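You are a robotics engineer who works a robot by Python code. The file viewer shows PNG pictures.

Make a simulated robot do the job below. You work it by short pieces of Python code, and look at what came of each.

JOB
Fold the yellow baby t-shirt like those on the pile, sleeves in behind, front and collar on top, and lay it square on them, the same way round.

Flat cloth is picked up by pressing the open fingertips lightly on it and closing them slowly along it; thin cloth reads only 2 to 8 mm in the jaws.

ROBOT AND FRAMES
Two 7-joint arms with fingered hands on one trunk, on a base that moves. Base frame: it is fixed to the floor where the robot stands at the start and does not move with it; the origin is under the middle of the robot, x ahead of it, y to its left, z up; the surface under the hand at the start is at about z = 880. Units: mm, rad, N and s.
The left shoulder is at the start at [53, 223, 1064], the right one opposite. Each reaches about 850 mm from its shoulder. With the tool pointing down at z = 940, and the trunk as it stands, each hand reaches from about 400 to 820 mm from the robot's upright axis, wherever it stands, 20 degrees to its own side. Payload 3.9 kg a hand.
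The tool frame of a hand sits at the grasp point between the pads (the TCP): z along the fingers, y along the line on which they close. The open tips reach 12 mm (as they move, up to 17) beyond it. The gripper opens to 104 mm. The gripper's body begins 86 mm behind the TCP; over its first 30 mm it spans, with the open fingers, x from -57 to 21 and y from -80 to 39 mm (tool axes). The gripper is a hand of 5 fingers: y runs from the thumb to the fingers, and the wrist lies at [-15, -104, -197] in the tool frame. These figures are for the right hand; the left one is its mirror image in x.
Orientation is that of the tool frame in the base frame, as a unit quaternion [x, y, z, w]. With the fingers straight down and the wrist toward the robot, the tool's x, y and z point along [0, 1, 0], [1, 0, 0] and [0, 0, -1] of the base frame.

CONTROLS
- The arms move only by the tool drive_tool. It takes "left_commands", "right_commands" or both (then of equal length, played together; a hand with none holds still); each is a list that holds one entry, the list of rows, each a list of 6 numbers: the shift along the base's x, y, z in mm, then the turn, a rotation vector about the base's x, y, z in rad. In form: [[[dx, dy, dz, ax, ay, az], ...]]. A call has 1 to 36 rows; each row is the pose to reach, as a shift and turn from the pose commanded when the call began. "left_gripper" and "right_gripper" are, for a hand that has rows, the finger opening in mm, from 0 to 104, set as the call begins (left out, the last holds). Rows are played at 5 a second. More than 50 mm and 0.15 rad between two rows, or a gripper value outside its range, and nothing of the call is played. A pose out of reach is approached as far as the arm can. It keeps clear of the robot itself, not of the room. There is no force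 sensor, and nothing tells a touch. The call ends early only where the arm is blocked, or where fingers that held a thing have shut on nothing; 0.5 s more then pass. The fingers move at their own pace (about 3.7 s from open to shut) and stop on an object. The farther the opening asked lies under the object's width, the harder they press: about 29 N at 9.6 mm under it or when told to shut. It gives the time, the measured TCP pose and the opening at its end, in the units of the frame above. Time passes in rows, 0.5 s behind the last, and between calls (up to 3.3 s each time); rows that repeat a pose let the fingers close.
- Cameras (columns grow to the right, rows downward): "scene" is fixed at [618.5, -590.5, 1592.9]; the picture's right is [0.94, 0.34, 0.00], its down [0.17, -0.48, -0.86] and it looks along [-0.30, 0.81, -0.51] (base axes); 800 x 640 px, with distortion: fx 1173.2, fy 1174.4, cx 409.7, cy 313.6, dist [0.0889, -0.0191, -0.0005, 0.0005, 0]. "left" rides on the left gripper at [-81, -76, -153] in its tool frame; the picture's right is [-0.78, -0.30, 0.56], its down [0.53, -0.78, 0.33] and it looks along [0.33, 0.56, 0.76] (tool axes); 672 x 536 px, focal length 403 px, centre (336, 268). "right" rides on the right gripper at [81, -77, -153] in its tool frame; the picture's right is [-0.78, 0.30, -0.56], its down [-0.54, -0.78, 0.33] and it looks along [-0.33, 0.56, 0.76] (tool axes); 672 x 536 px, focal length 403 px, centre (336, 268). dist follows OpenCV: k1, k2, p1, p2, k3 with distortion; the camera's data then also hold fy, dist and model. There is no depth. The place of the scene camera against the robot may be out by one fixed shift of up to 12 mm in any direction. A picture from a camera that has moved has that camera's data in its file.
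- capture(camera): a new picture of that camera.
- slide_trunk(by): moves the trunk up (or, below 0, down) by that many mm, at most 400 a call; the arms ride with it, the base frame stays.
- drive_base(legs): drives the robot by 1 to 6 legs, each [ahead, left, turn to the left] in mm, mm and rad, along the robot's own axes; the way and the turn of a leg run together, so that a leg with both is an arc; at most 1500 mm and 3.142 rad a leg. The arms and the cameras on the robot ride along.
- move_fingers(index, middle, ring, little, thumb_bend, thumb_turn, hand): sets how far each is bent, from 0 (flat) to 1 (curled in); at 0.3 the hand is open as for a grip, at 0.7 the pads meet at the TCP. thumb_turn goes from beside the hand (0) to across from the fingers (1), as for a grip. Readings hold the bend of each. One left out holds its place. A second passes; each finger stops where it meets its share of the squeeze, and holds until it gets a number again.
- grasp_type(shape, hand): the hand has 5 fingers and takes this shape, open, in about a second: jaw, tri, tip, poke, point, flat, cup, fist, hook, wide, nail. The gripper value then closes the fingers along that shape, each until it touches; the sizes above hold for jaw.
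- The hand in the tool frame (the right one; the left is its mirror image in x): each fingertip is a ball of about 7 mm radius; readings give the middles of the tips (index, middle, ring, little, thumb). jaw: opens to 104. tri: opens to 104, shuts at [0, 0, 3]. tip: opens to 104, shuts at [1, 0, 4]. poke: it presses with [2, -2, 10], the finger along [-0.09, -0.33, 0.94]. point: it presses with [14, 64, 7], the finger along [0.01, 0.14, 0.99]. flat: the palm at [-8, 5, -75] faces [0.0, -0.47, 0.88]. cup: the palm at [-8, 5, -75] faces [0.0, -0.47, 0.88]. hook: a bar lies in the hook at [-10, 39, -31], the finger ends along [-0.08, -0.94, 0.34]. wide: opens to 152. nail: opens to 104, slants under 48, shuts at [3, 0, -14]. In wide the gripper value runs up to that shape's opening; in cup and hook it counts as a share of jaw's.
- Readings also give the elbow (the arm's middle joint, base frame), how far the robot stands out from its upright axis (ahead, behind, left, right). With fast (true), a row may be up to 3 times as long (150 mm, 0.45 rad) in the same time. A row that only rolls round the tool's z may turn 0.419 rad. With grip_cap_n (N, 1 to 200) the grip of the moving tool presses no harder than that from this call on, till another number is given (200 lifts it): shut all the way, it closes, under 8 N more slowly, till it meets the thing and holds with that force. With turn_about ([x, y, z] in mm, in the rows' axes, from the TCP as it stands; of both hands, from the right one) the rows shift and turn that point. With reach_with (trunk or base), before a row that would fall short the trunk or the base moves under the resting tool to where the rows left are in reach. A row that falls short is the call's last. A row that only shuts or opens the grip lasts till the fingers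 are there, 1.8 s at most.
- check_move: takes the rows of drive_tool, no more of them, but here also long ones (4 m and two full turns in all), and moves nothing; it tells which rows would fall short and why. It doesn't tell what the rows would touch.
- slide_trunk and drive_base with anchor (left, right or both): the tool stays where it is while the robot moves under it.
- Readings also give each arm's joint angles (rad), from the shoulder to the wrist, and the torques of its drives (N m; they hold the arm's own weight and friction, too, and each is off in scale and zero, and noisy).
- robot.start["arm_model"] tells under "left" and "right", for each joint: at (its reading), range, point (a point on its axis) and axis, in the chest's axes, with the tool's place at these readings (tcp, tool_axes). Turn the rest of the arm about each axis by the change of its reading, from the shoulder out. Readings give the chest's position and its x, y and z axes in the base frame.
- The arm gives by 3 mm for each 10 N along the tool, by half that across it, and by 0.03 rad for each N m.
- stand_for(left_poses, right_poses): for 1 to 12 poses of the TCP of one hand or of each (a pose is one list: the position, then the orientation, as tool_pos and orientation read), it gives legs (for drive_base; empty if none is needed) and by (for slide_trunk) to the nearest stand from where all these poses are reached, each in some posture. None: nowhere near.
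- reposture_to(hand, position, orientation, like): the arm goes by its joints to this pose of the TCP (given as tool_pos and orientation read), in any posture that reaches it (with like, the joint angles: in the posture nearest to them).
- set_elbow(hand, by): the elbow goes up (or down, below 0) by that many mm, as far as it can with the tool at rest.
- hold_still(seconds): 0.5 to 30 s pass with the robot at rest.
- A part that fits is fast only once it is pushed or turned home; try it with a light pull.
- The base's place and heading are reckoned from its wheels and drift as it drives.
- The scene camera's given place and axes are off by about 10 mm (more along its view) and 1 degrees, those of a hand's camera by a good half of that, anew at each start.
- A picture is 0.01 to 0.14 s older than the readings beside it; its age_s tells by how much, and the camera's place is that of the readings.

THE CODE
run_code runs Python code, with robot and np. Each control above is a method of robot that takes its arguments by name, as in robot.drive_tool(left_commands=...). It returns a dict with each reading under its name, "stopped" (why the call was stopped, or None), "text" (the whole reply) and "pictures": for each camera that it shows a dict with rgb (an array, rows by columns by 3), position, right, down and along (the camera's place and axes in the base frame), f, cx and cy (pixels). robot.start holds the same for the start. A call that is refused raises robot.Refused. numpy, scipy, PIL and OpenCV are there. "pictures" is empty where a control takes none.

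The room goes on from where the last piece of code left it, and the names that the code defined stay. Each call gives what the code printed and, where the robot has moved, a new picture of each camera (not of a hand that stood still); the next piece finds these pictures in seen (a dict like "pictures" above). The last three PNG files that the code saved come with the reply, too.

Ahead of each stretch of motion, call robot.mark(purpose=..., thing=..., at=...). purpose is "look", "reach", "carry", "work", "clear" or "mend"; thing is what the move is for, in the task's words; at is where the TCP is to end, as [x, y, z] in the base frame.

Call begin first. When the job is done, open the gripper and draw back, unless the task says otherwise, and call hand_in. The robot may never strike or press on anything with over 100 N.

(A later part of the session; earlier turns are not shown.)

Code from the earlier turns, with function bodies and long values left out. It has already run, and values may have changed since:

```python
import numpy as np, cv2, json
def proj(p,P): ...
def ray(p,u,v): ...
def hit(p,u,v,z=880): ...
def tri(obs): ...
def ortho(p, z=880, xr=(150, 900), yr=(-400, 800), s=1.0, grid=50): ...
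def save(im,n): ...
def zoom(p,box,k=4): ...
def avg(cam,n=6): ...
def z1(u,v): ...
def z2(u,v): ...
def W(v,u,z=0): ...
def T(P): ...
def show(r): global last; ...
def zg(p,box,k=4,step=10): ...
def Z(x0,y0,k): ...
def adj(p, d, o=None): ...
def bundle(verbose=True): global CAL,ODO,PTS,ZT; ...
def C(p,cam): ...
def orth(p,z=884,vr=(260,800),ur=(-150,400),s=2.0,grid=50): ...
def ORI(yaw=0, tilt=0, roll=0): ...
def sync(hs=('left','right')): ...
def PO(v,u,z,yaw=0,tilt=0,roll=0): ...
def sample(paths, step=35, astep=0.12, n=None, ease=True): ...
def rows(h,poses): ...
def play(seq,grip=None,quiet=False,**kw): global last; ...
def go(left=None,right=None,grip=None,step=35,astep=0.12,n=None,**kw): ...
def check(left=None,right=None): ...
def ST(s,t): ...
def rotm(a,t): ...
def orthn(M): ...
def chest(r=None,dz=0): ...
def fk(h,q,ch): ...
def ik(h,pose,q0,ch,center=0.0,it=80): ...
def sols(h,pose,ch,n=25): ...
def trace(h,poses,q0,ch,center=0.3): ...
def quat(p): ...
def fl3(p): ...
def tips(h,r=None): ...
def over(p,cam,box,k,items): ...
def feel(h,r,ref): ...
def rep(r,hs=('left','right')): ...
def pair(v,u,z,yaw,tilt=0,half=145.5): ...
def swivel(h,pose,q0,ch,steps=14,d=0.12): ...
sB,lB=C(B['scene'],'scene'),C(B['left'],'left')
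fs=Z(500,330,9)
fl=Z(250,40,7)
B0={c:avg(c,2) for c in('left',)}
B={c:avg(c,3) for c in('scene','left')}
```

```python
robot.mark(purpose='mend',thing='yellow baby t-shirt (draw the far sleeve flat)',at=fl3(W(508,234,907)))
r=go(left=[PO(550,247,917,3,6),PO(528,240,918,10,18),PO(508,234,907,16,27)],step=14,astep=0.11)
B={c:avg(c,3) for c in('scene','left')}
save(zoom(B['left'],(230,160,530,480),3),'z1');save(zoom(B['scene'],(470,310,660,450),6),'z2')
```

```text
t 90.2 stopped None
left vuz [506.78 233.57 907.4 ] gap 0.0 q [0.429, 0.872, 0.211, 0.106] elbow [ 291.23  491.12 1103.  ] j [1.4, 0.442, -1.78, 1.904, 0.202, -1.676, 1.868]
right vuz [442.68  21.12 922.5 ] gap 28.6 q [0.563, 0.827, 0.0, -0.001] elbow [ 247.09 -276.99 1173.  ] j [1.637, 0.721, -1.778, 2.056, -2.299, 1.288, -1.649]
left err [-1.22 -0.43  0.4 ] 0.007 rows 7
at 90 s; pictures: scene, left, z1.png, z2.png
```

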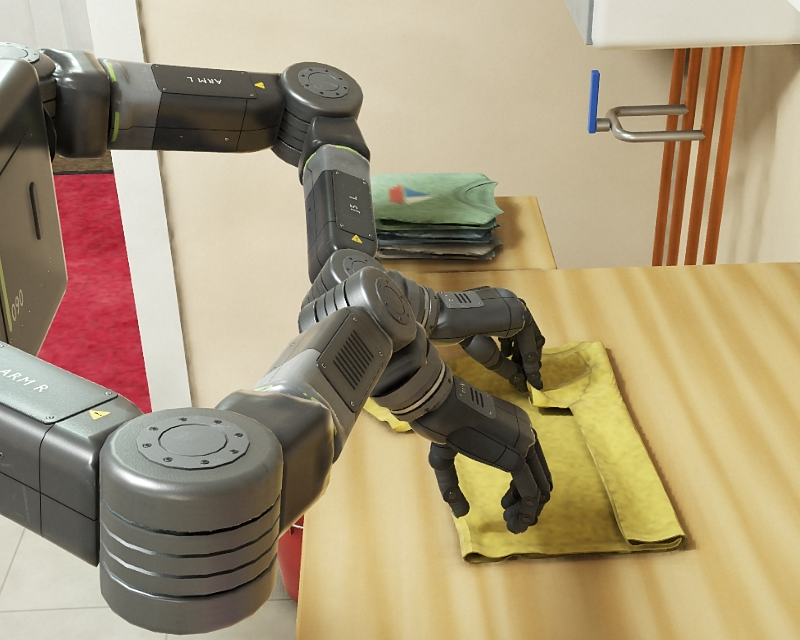

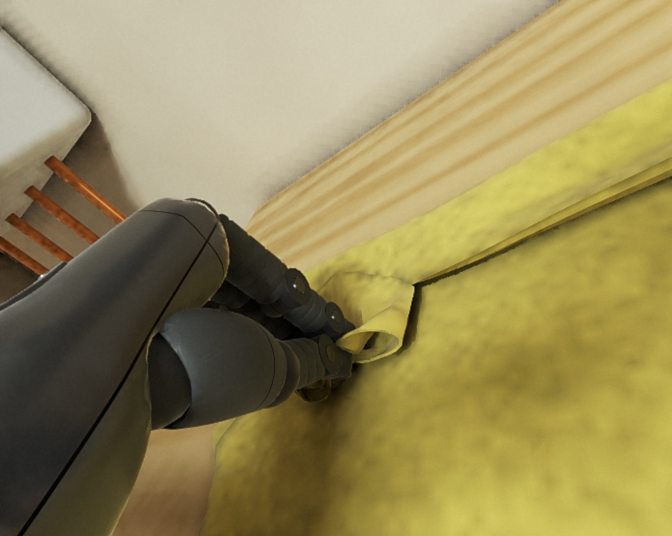

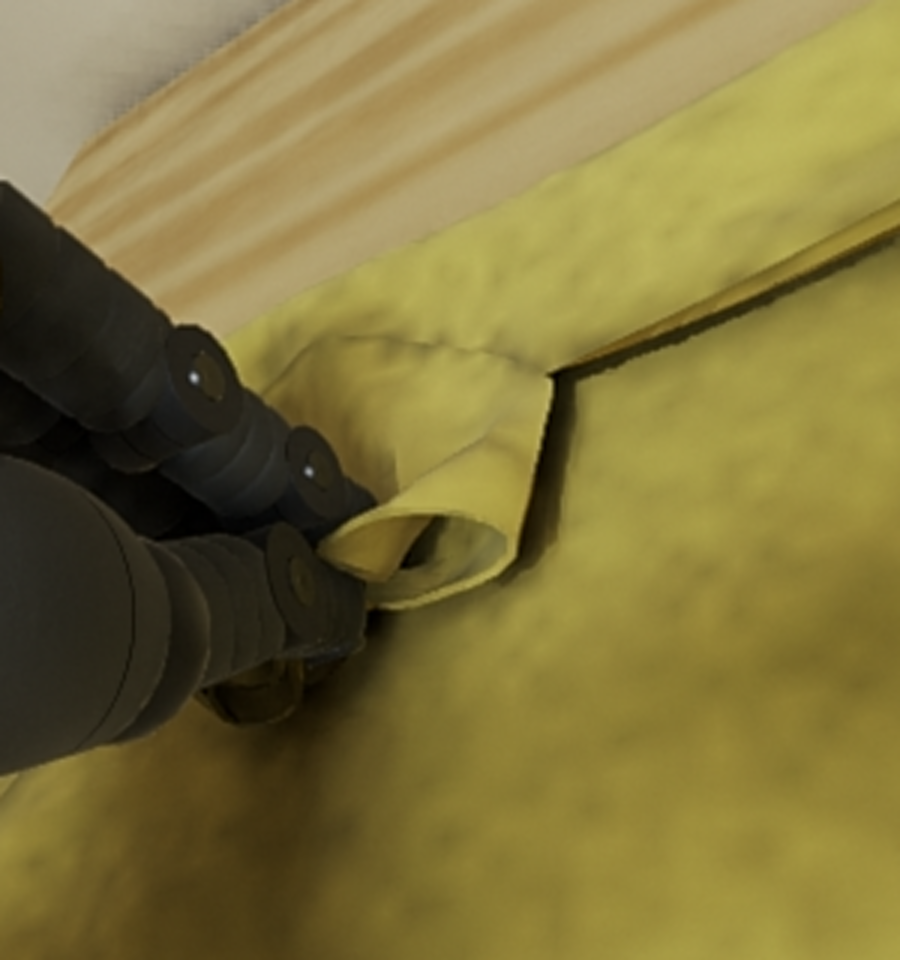

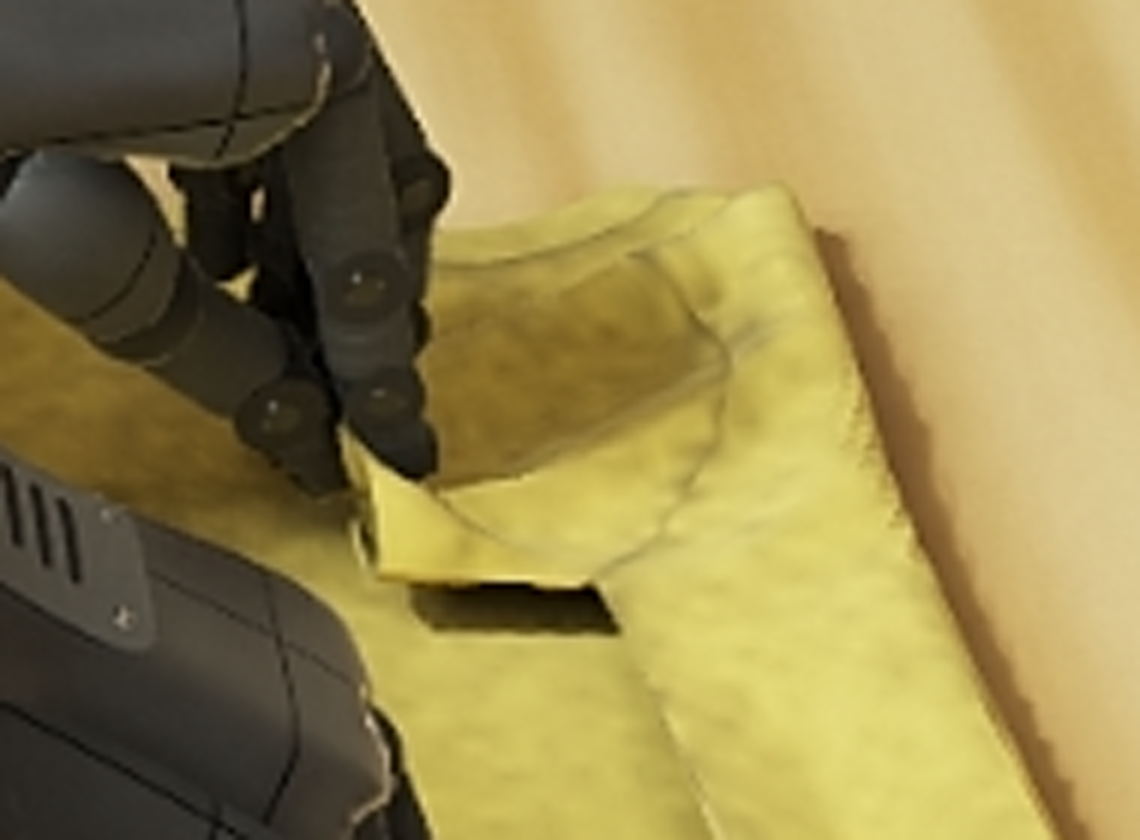

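```python
r=go(left=[PO(518,237,908,16,27)],n=2,quiet=True)
robot.mark(purpose='reach',thing='yellow baby t-shirt (near sleeve and hem corner)',at=fl3(W(362,238,893)))
r=go(left=[PO(508,234,909,16,16),PO(490,229,908,16,4),PO(462,226,910,16,0),PO(420,230,928,17,0),PO(364,238,915,18,0)],step=17,astep=0.08,grip={'left':30})
REF=r
B={c:avg(c,3) for c in('scene','left','right')}
it=[(np.array([P[0],P[1],885]),7,(0,160,0)) for h in('left','right') for P in tips(h)]
save(orth(C(B['scene'],'scene'),888,(290,730),(-40,400),2.4),'z1')
save(over(B['right'],'right',(160,200,460,480),4,it),'z2')
save(over(B['left'],'left',(220,20,560,480),2.6,it),'z3')
```

```text
t 94.6 stopped None
left vuz [363.12 237.68 916.2 ] gap 30.8 q [0.425, 0.905, 0.001, 0.004] elbow [ 276.88  522.67 1106.  ] j [1.382, 0.548, -1.569, 2.244, 0.735, -1.854, 1.918]
right vuz [442.7   20.89 922.7 ] gap 28.6 q [0.563, 0.827, 0.0, -0.001] elbow [ 246.72 -277.92 1174.  ] j [1.634, 0.721, -1.78, 2.053, -2.302, 1.285, -1.651]
left err [-0.88 -0.32  1.2 ] 0.008 rows 14
at 95 s; pictures: scene, left, z1.png, z2.png, z3.png
```

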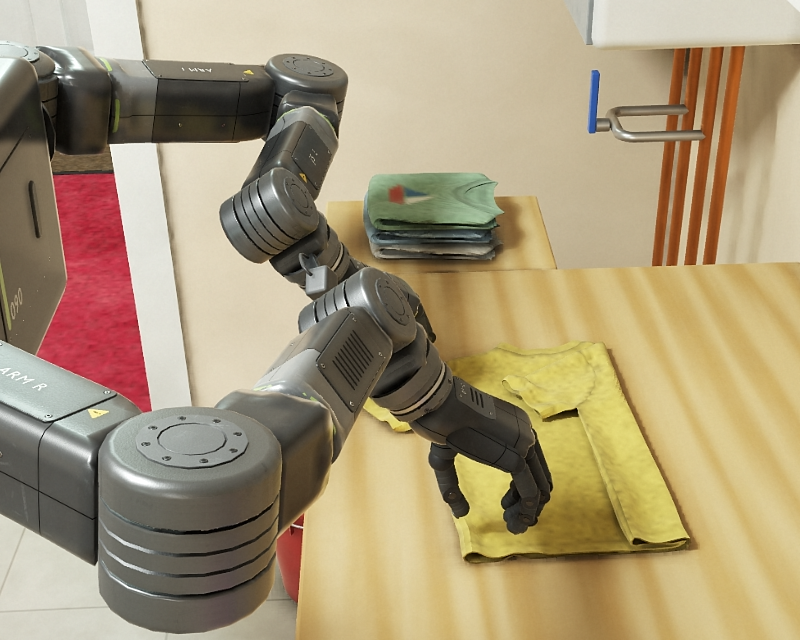

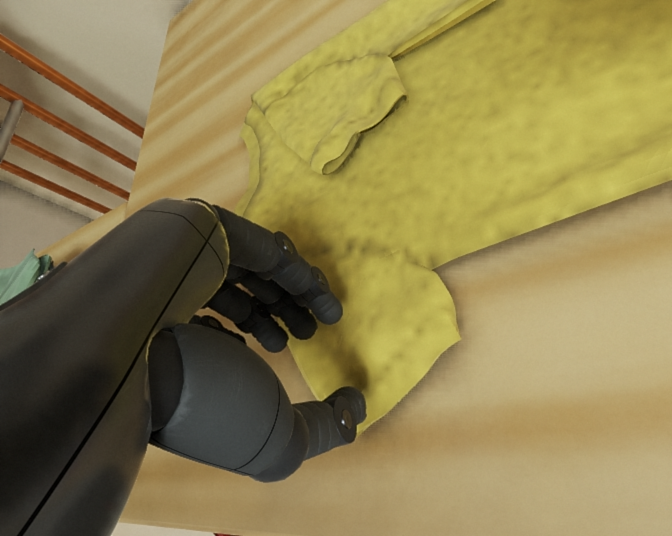

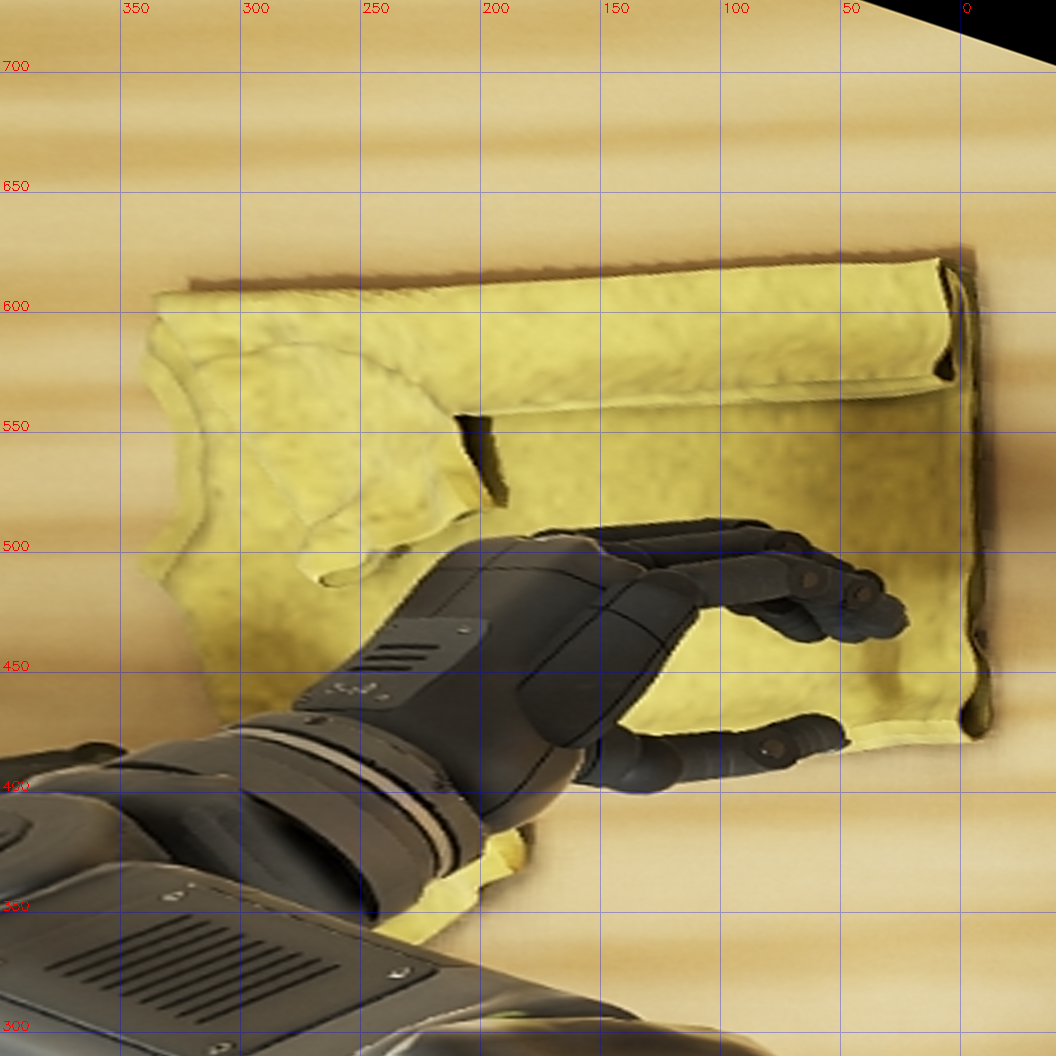

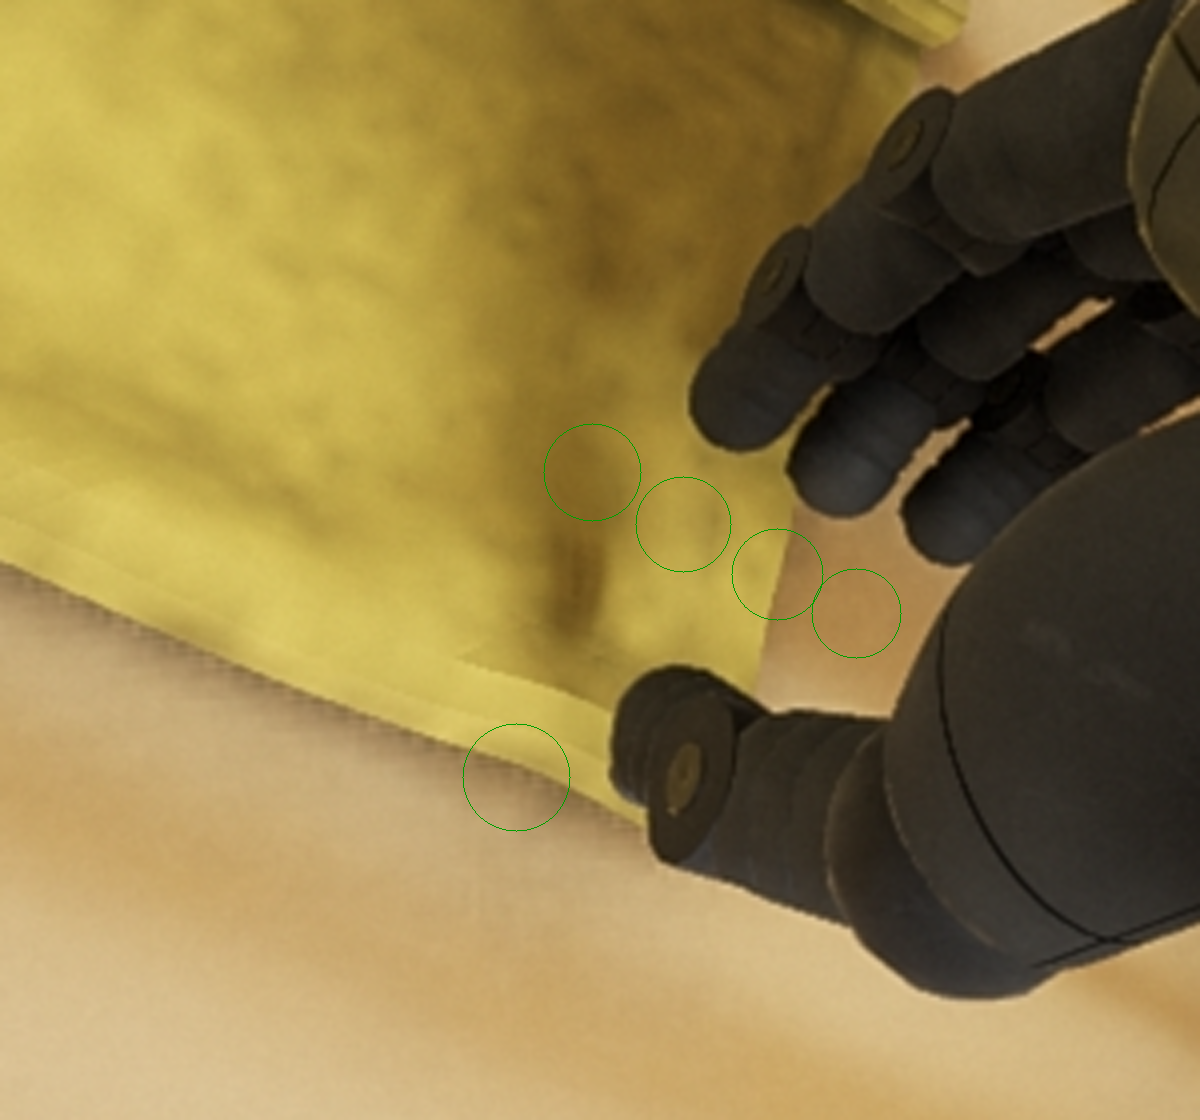

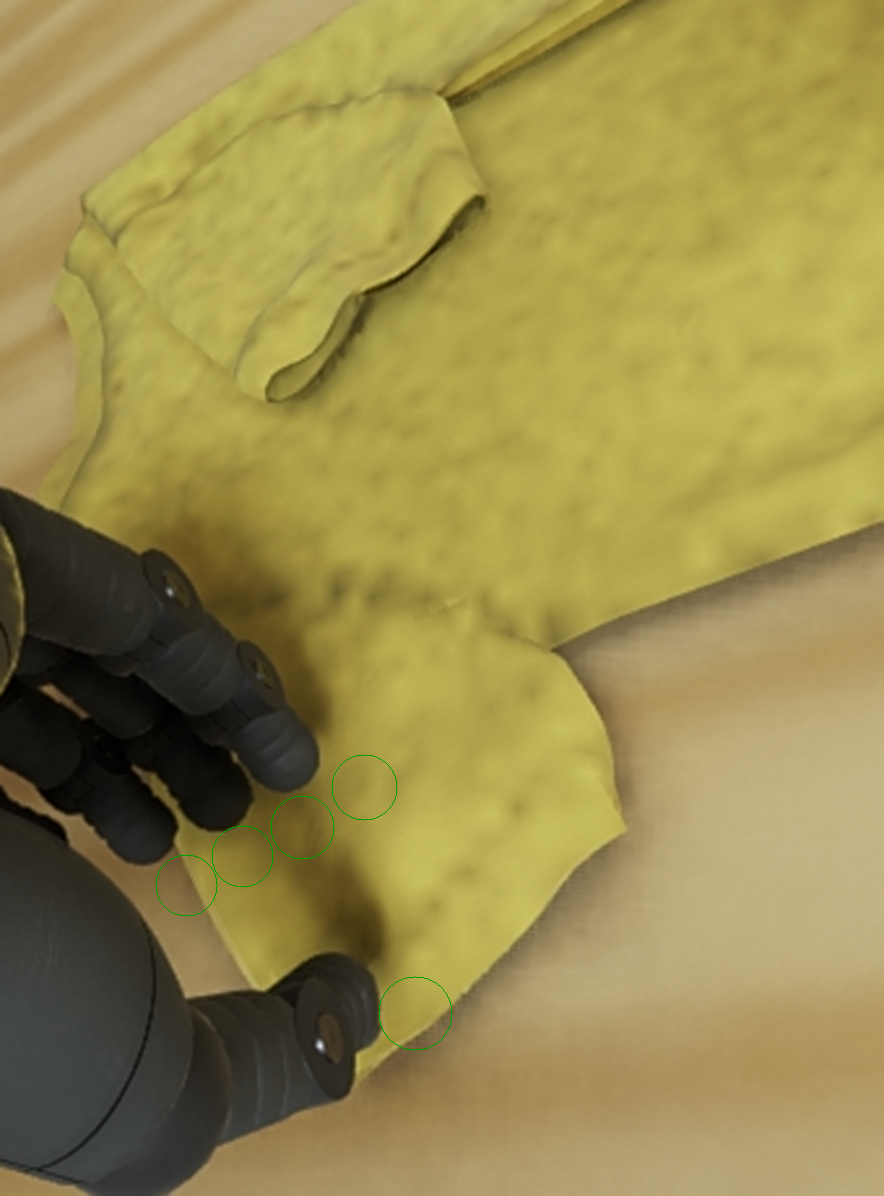

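```python
pL=(366,244);pR=(440,19)
fo=[(PO(382,245,932,12,0),PO(444,19,904,0,0)),(PO(438,247,962,0,-8),PO(460,20,915,0,-8)),(PO(495,250,946,-10,-18),PO(474,21,916,0,-18)),(PO(525,251,917,-16,-26),PO(484,21,912,0,-26))]
a={'left_commands':[rows('left',[PO(*pL,892,18)]+[a for a,b in fo])],'right_commands':[rows('right',[PO(*pR,892,0)]+[b for a,b in fo])]}
t=robot.check_move(**a)['text'];print(t)
if 'fall short' not in t:
    r=go(left=[PO(*pL,892.5,18)],right=[PO(*pR,892,0)],n=4,quiet=True); rep(r)
    robot.mark(purpose='work',thing='yellow baby t-shirt (fold the near side in)',at=fl3(W(484,21,912)))
    r=play({'left':[PO(*pL,z,18) for z in np.linspace(892,891.3,6)],'right':[PO(*pR,z,0) for z in np.linspace(891.5,891,6)]},grip={'left':0,'right':0}); rep(r)
    B={c:avg(c,3) for c in('scene','left','right')}
    save(zoom(B['scene'],(400,460,560,590),6),'z1');save(zoom(B['right'],(200,180,460,460),3),'z2');save(zoom(B['left'],(200,200,480,500),3),'z3')
```

```text
every row is in reach
left fingertips at the last pose, as now bent (base frame): [[413.0, 423.0, 904.0], [411.0, 439.0, 904.0], [412.0, 456.0, 907.0], [416.0, 472.0, 918.0], [372.0, 425.0, 925.0]]
right fingertips at the last pose, as now bent (base frame): [[455.0, 210.0, 900.0], [461.0, 194.0, 900.0], [469.0, 179.0, 902.0], [482.0, 168.0, 913.0], [421.0, 190.0, 919.0]]
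left z 893.7 cmd 892.5 F [-0.23  0.2   3.01] dt [-1.74 -0.55 -0.95 -0.04  0.21  0.08  0.  ] gap 30.8 tips [[-6.1, 21.8, 4.4], [10.6, 21.4, 4.0], [0.2, -23.7, 2.6]]
right z 893.4 cmd 892.0 F [0.85 0.41 2.18] dt [-1.35  0.77 -1.23  0.51  0.31  0.11 -0.02] gap 28.6 tips [[5.9, 20.6, 4.3], [-10.4, 21.1, 4.3], [-0.1, -22.4, 3.4]]
t 99.2 stopped None
left vuz [364.8  243.26 893.9 ] gap 0.0 q [0.426, 0.905, 0.001, 0.003] elbow [ 271.85  528.97 1099.  ] j [1.361, 0.567, -1.623, 2.229, 0.682, -1.801, 1.925]
right vuz [438.34  18.86 892.8 ] gap 0.0 q [0.563, 0.827, 0.0, -0.001] elbow [ 246.72 -277.92 1157.  ] j [1.574, 0.721, -1.81, 2.047, -2.382, 1.258, -1.618]
left err [-1.2  -0.74  2.6 ] 0.007 rows 6
right err [-1.66 -0.14  1.8 ] 0.004 rows 6
left z 893.9 cmd 891.3 F [0.17 0.25 3.81] dt [-1.98 -0.07 -1.55  0.35  0.34  0.13  0.  ] gap 0.0 tips [[-6.4, 3.7, 3.5], [9.7, 2.8, 3.9], [-1.3, -9.1, 3.5]]
right z 892.8 cmd 891.0 F [0.4  0.29 1.71] dt [-1.02  0.42 -0.87  0.27  0.2   0.09 -0.01] gap 0.0 tips [[5.7, -0.6, 2.6], [-13.0, 1.2, 2.9], [-3.0, 6.3, -0.6]]
at 99 s; pictures: scene, right, left, z1.png, z2.png, z3.png
```

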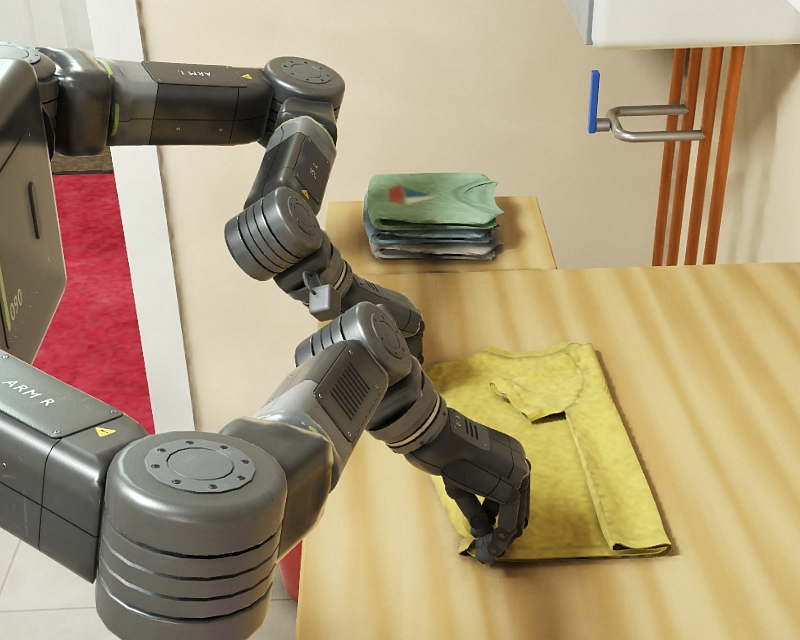

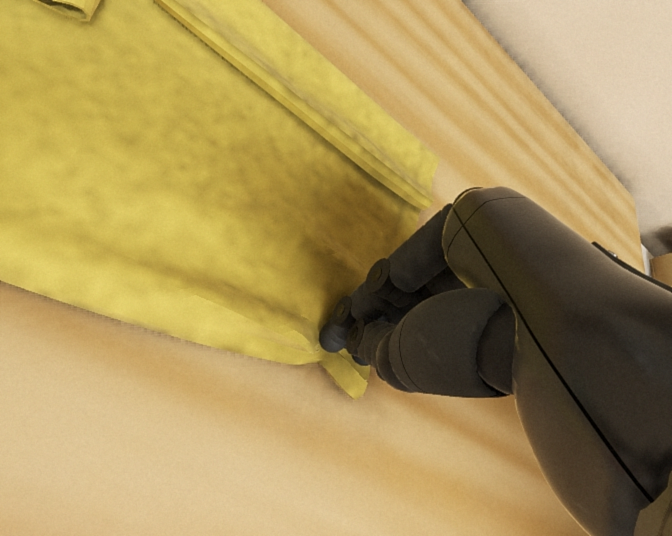

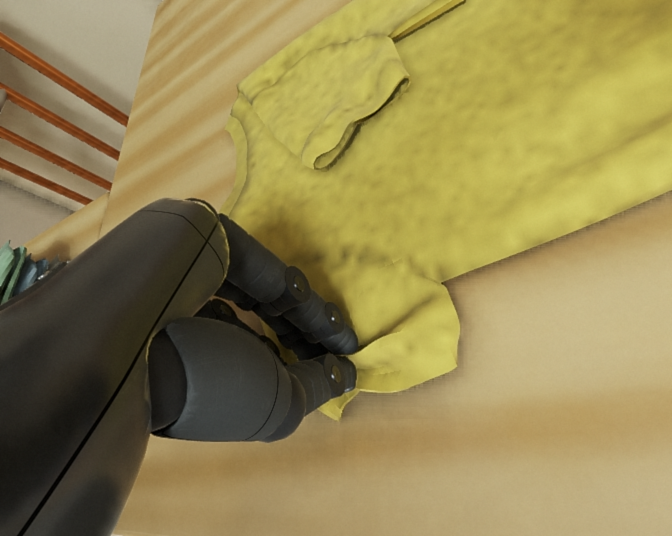

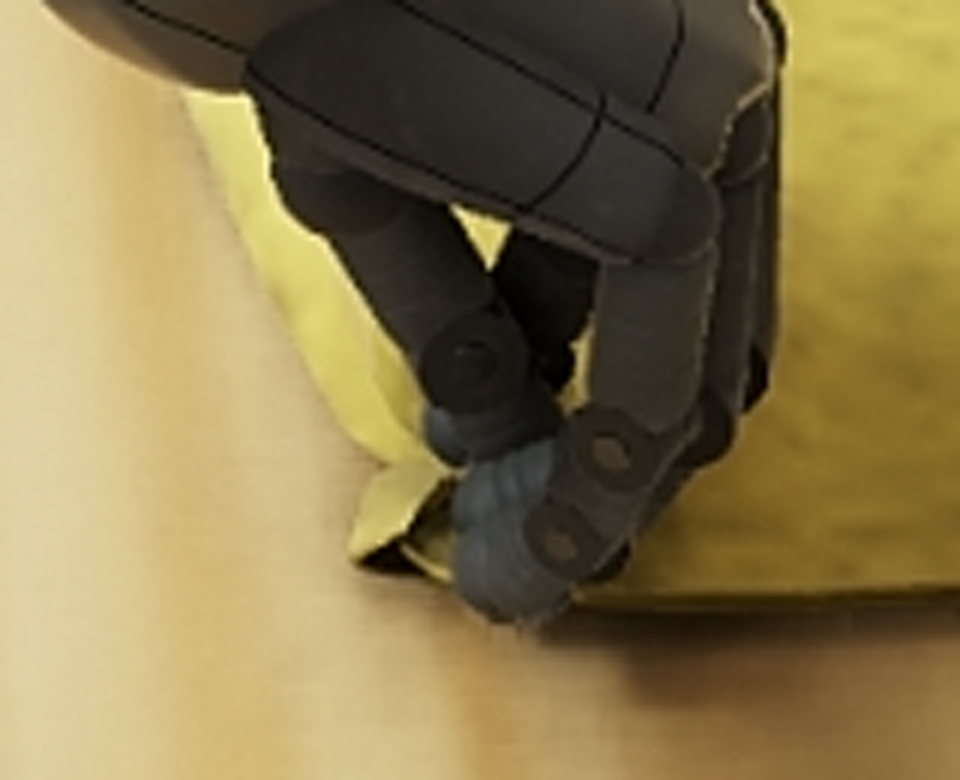

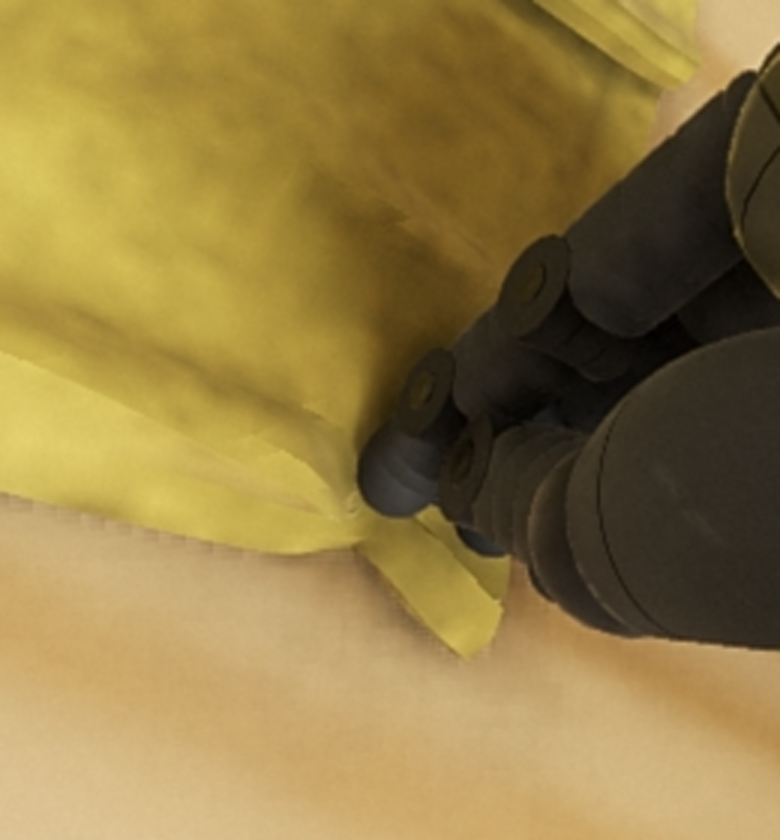

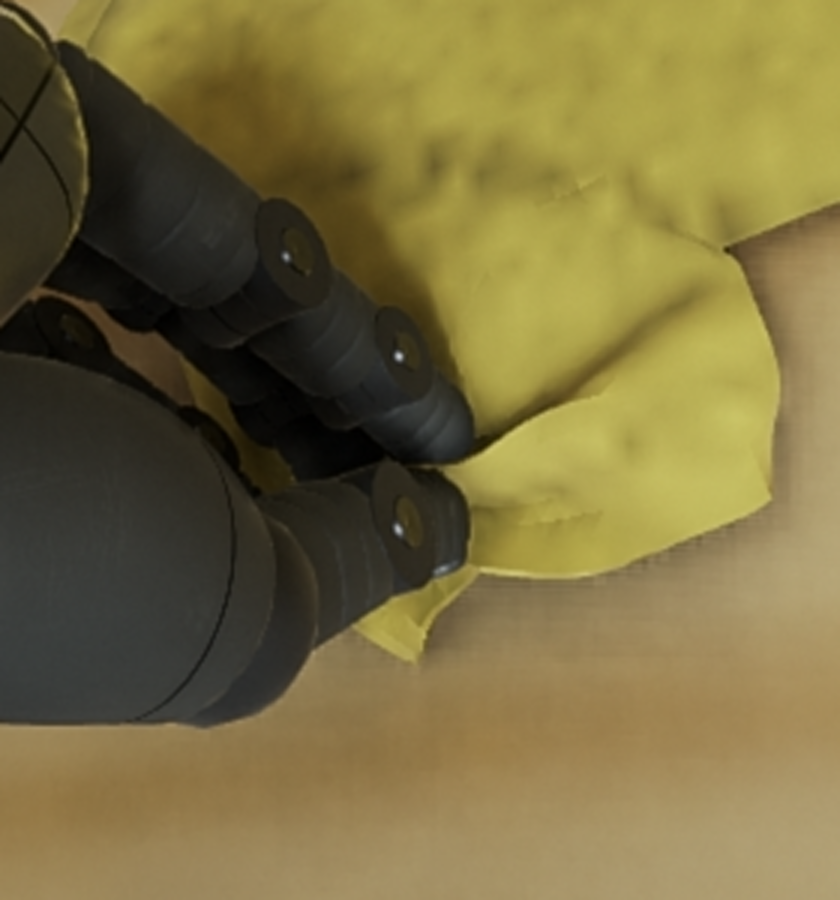

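```python
r=go(left=[PO(376,245,928,13,0)],right=[PO(441,19,908,0,-2)],n=3)
B={c:avg(c,3) for c in('scene','left','right')}
print(r['right_fingertips'])
save(zoom(B['scene'],(400,460,560,590),6),'z1');save(zoom(B['right'],(200,180,460,460),3),'z2')
```

```text
t 100.3 stopped None
left vuz [374.63 244.72 928.4 ] gap 0.0 q [0.463, 0.886, 0.001, 0.0] elbow [ 270.53  539.18 1120.  ] j [1.428, 0.604, -1.557, 2.244, 0.766, -1.77, 1.801]
right vuz [439.95  19.4  908.5 ] gap 0.0 q [0.563, 0.826, -0.012, -0.009] elbow [ 246.72 -277.92 1167.  ] j [1.609, 0.721, -1.785, 2.039, -2.299, 1.272, -1.658]
left err [-1.37 -0.28  0.4 ] 0.003 rows 3
right err [-1.05  0.4   0.5 ] 0.007 rows 3
[[6.5, 0.3, 2.8], [-11.1, 3.0, 2.9], [-28.4, 2.4, 0.3], [-43.0, 4.4, -12.2], [-1.7, 5.2, -0.4]]
at 101 s; pictures: scene, right, left, z1.png, z2.png
```

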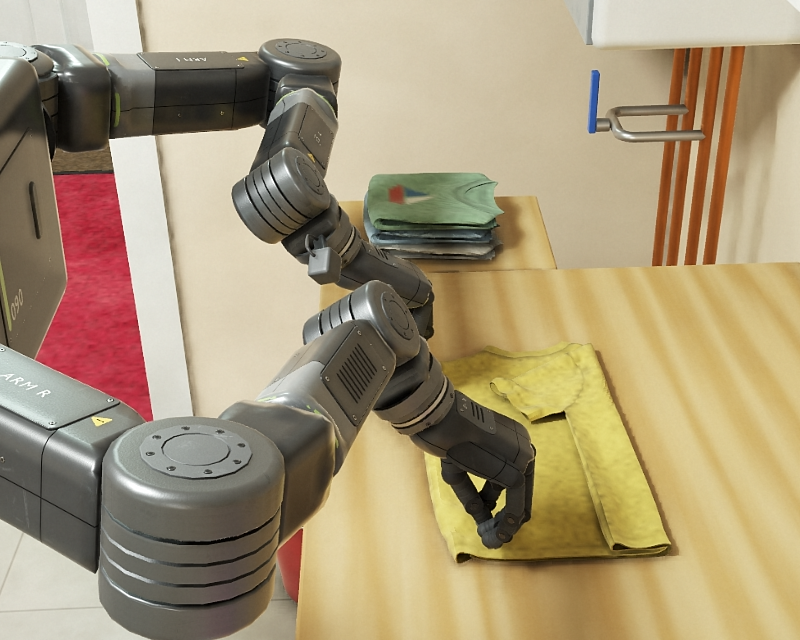

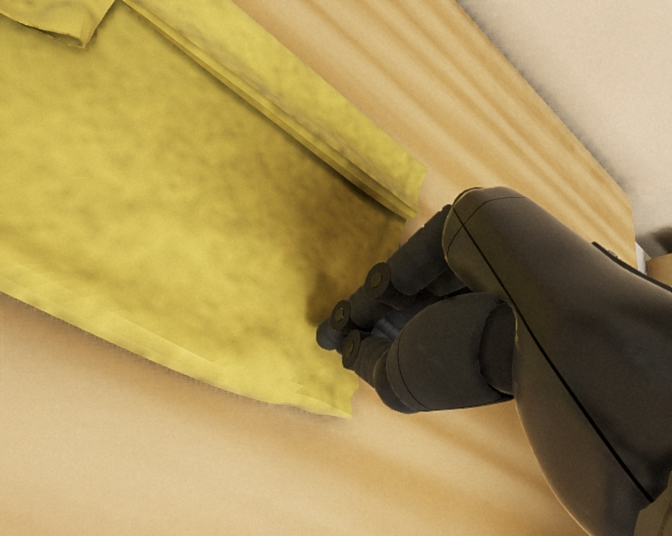

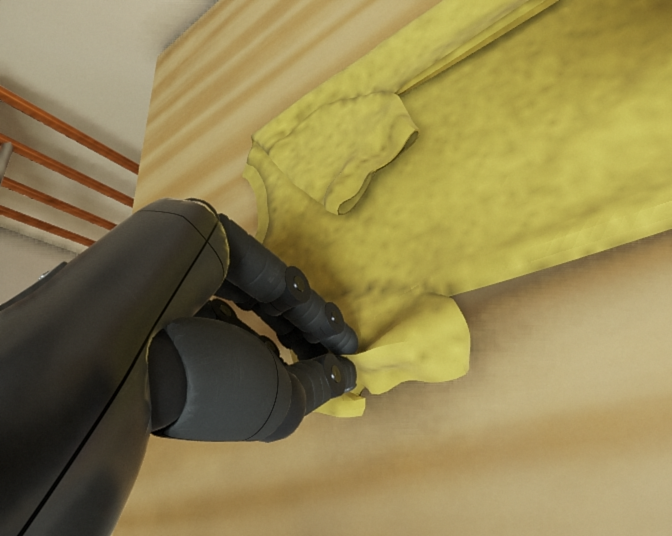

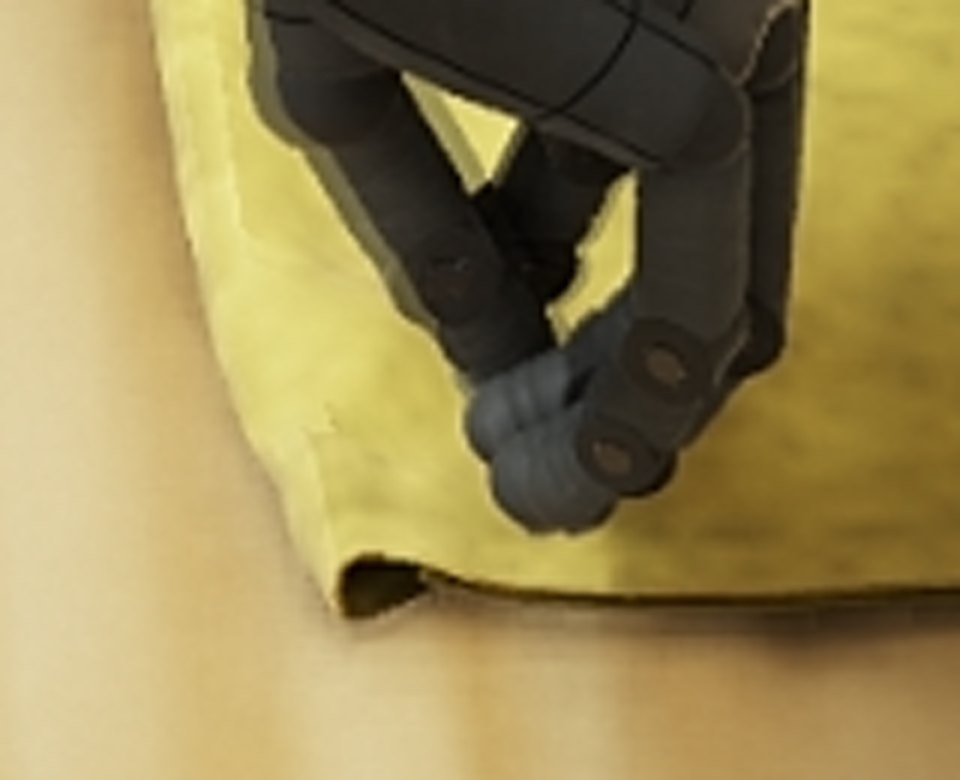

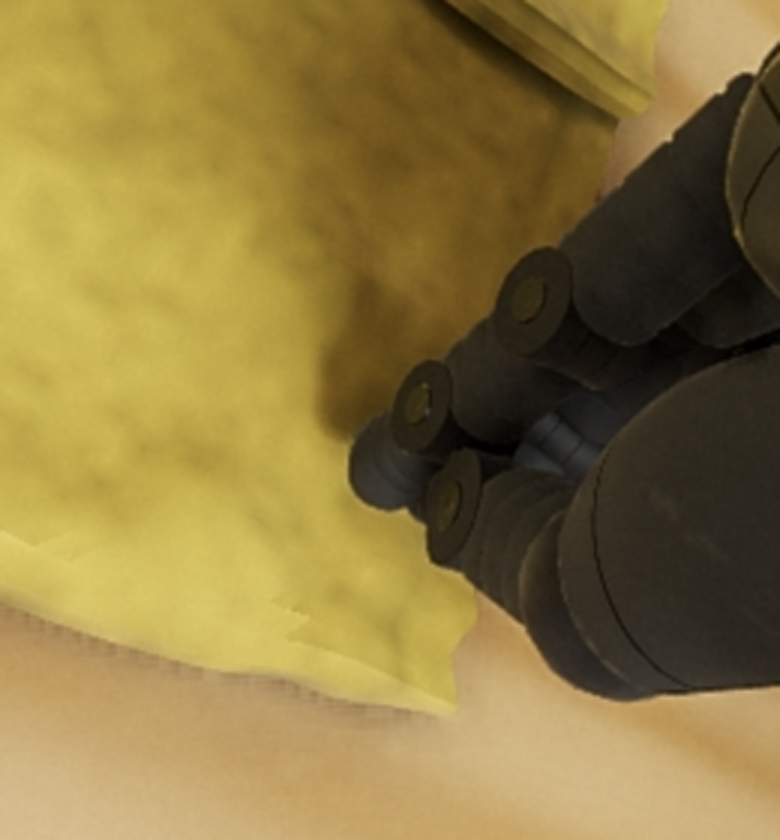

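```python
robot.mark(purpose='mend',thing='yellow baby t-shirt (near hem corner, pinch missed)',at=fl3(W(436,21,892)))
r=go(right=[PO(436,21,906,0,2)],n=4,grip={'right':23},quiet=True); REF=r
B={c:avg(c,3) for c in('scene','right')}
it=[(np.array([P[0],P[1],885]),7,(0,160,0)) for P in tips('right')]
print(r['right_finger_gap'],T(tips('right')))
save(over(B['right'],'right',(160,200,460,480),3,it),'z1');save(over(B['scene'],'scene',(400,460,560,590),6,it),'z2')
```

```text
25.4 [[454.36  28.74 902.36]
 [453.23   9.54 903.61]
 [453.7   -7.66 905.41]
 [455.09 -22.18 918.56]
 [415.13  20.21 904.55]]
at 102 s; pictures: scene, right, z1.png, z2.png
```

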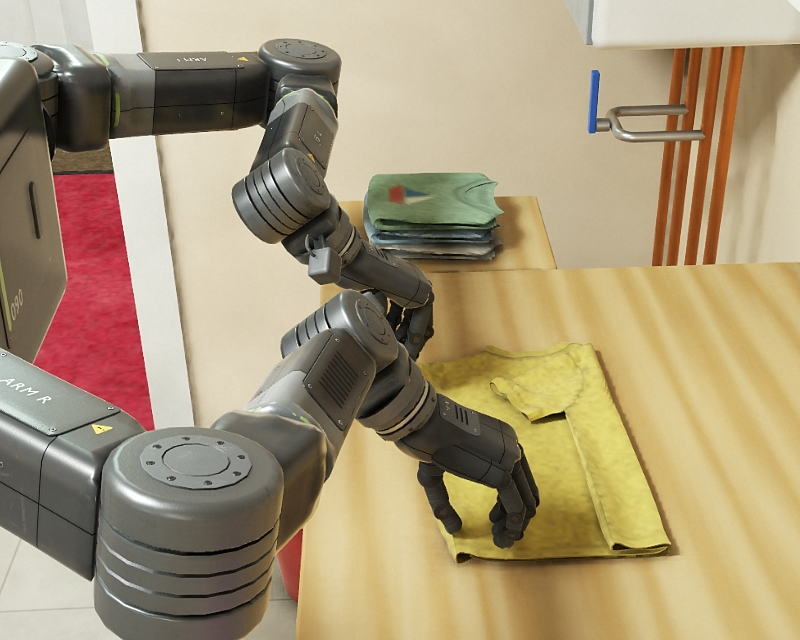

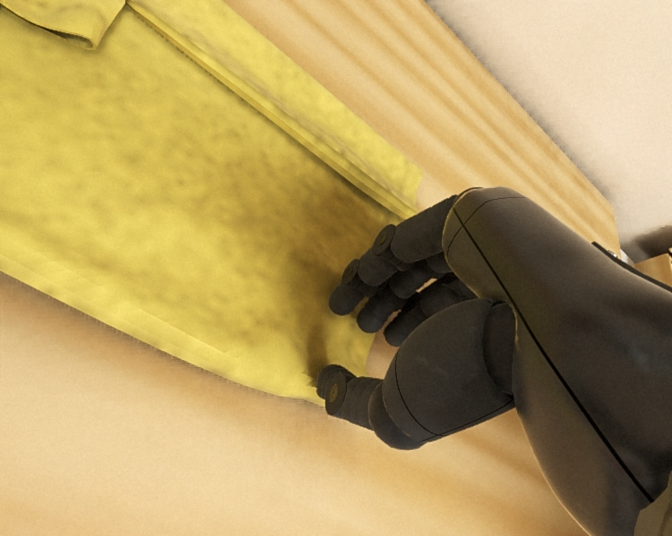

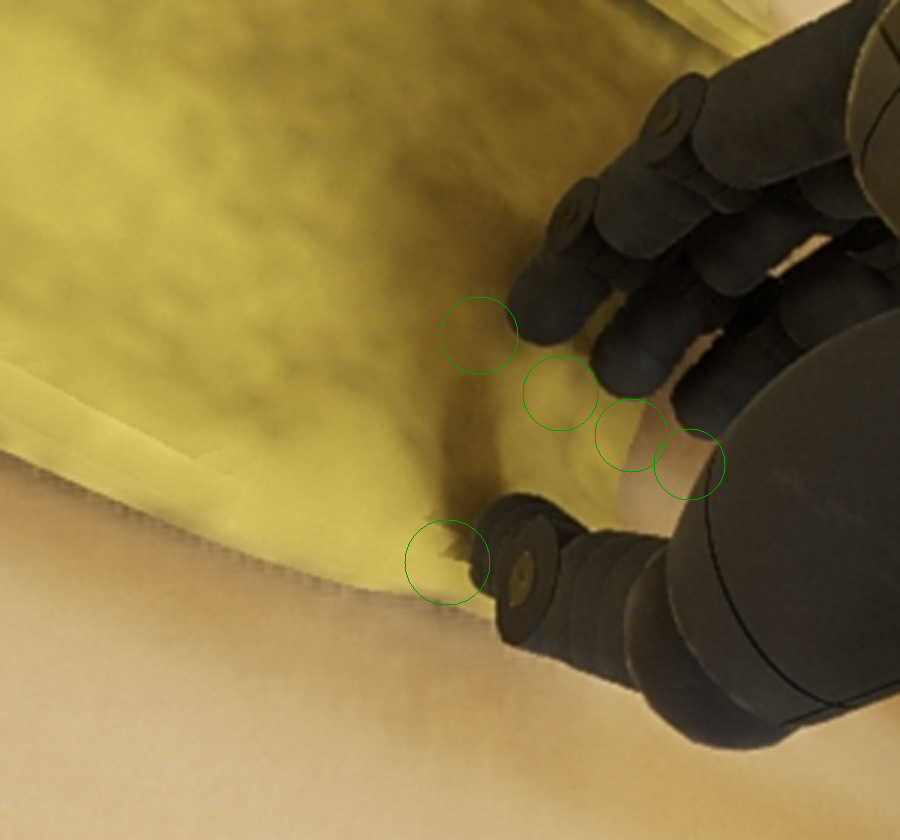

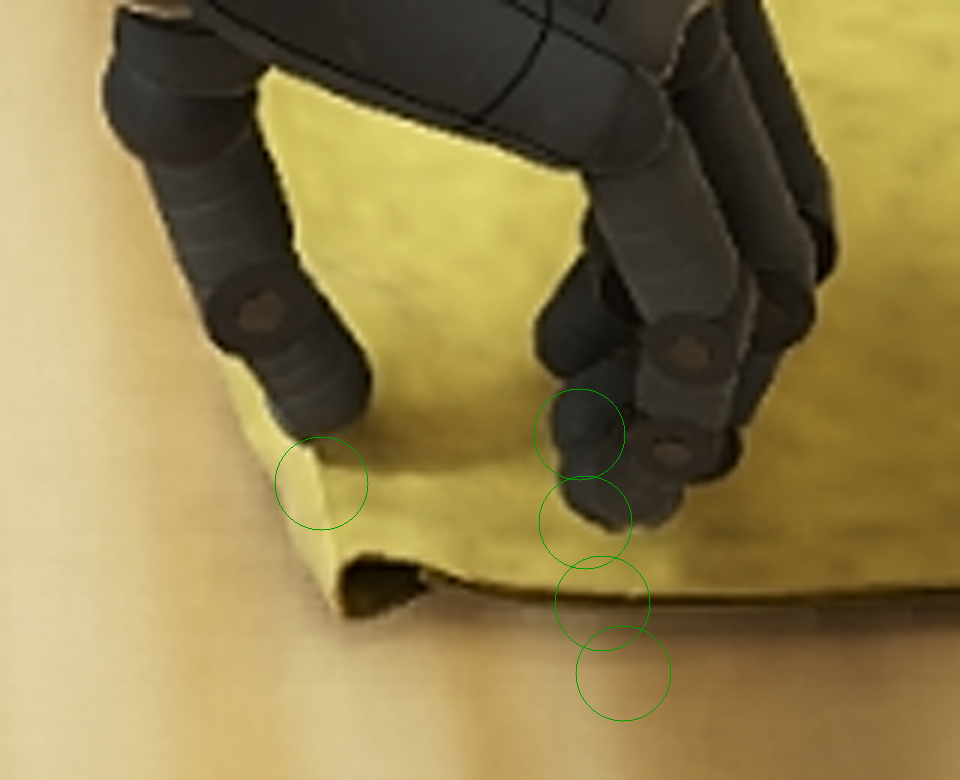

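```python
r=go(right=[PO(439,21,891.3,0,3.5)],n=3,quiet=True); rep(r,['right'])
r=play({'right':[PO(439+min(8,2*(i+1)),21,890.7,0,3.5) for i in range(6)]},grip={'right':0}); rep(r,['right'])
B={c:avg(c,3) for c in('scene','right')}
save(zoom(B['scene'],(400,460,560,590),6),'z1');save(zoom(B['right'],(200,180,460,460),3),'z2')
```

```text
right z 894.4 cmd 891.3 F [-2.15 -0.39  5.31] dt [-2.09  0.86 -1.73 -0.33  0.13 -0.02  0.01] gap 21.9 tips [[6.1, 18.2, 3.5], [-10.9, 17.6, 3.9], [0.3, -20.1, 2.9]]
t 105.0 stopped None
left vuz [374.19 244.68 928.5 ] gap 0.0 q [0.463, 0.886, 0.0, 0.001] elbow [ 270.53  539.18 1120.  ] j [1.426, 0.602, -1.559, 2.243, 0.764, -1.77, 1.801]
right vuz [445.26  21.38 894.1 ] gap 0.0 q [0.563, 0.826, 0.026, 0.017] elbow [ 247.09 -276.99 1153.  ] j [1.559, 0.717, -1.812, 2.059, -2.468, 1.265, -1.581]
right err [-1.74  0.38  3.4 ] 0.005 rows 6
right z 894.1 cmd 890.7 F [-1.32 -0.76  5.03] dt [-2.    0.8  -1.79  0.04  0.26 -0.13  0.  ] gap 0.0 tips [[6.5, 2.6, 3.7], [-10.1, 3.7, 4.1], [-0.2, -9.9, 3.1]]
at 105 s; pictures: scene, right, z1.png, z2.png
```

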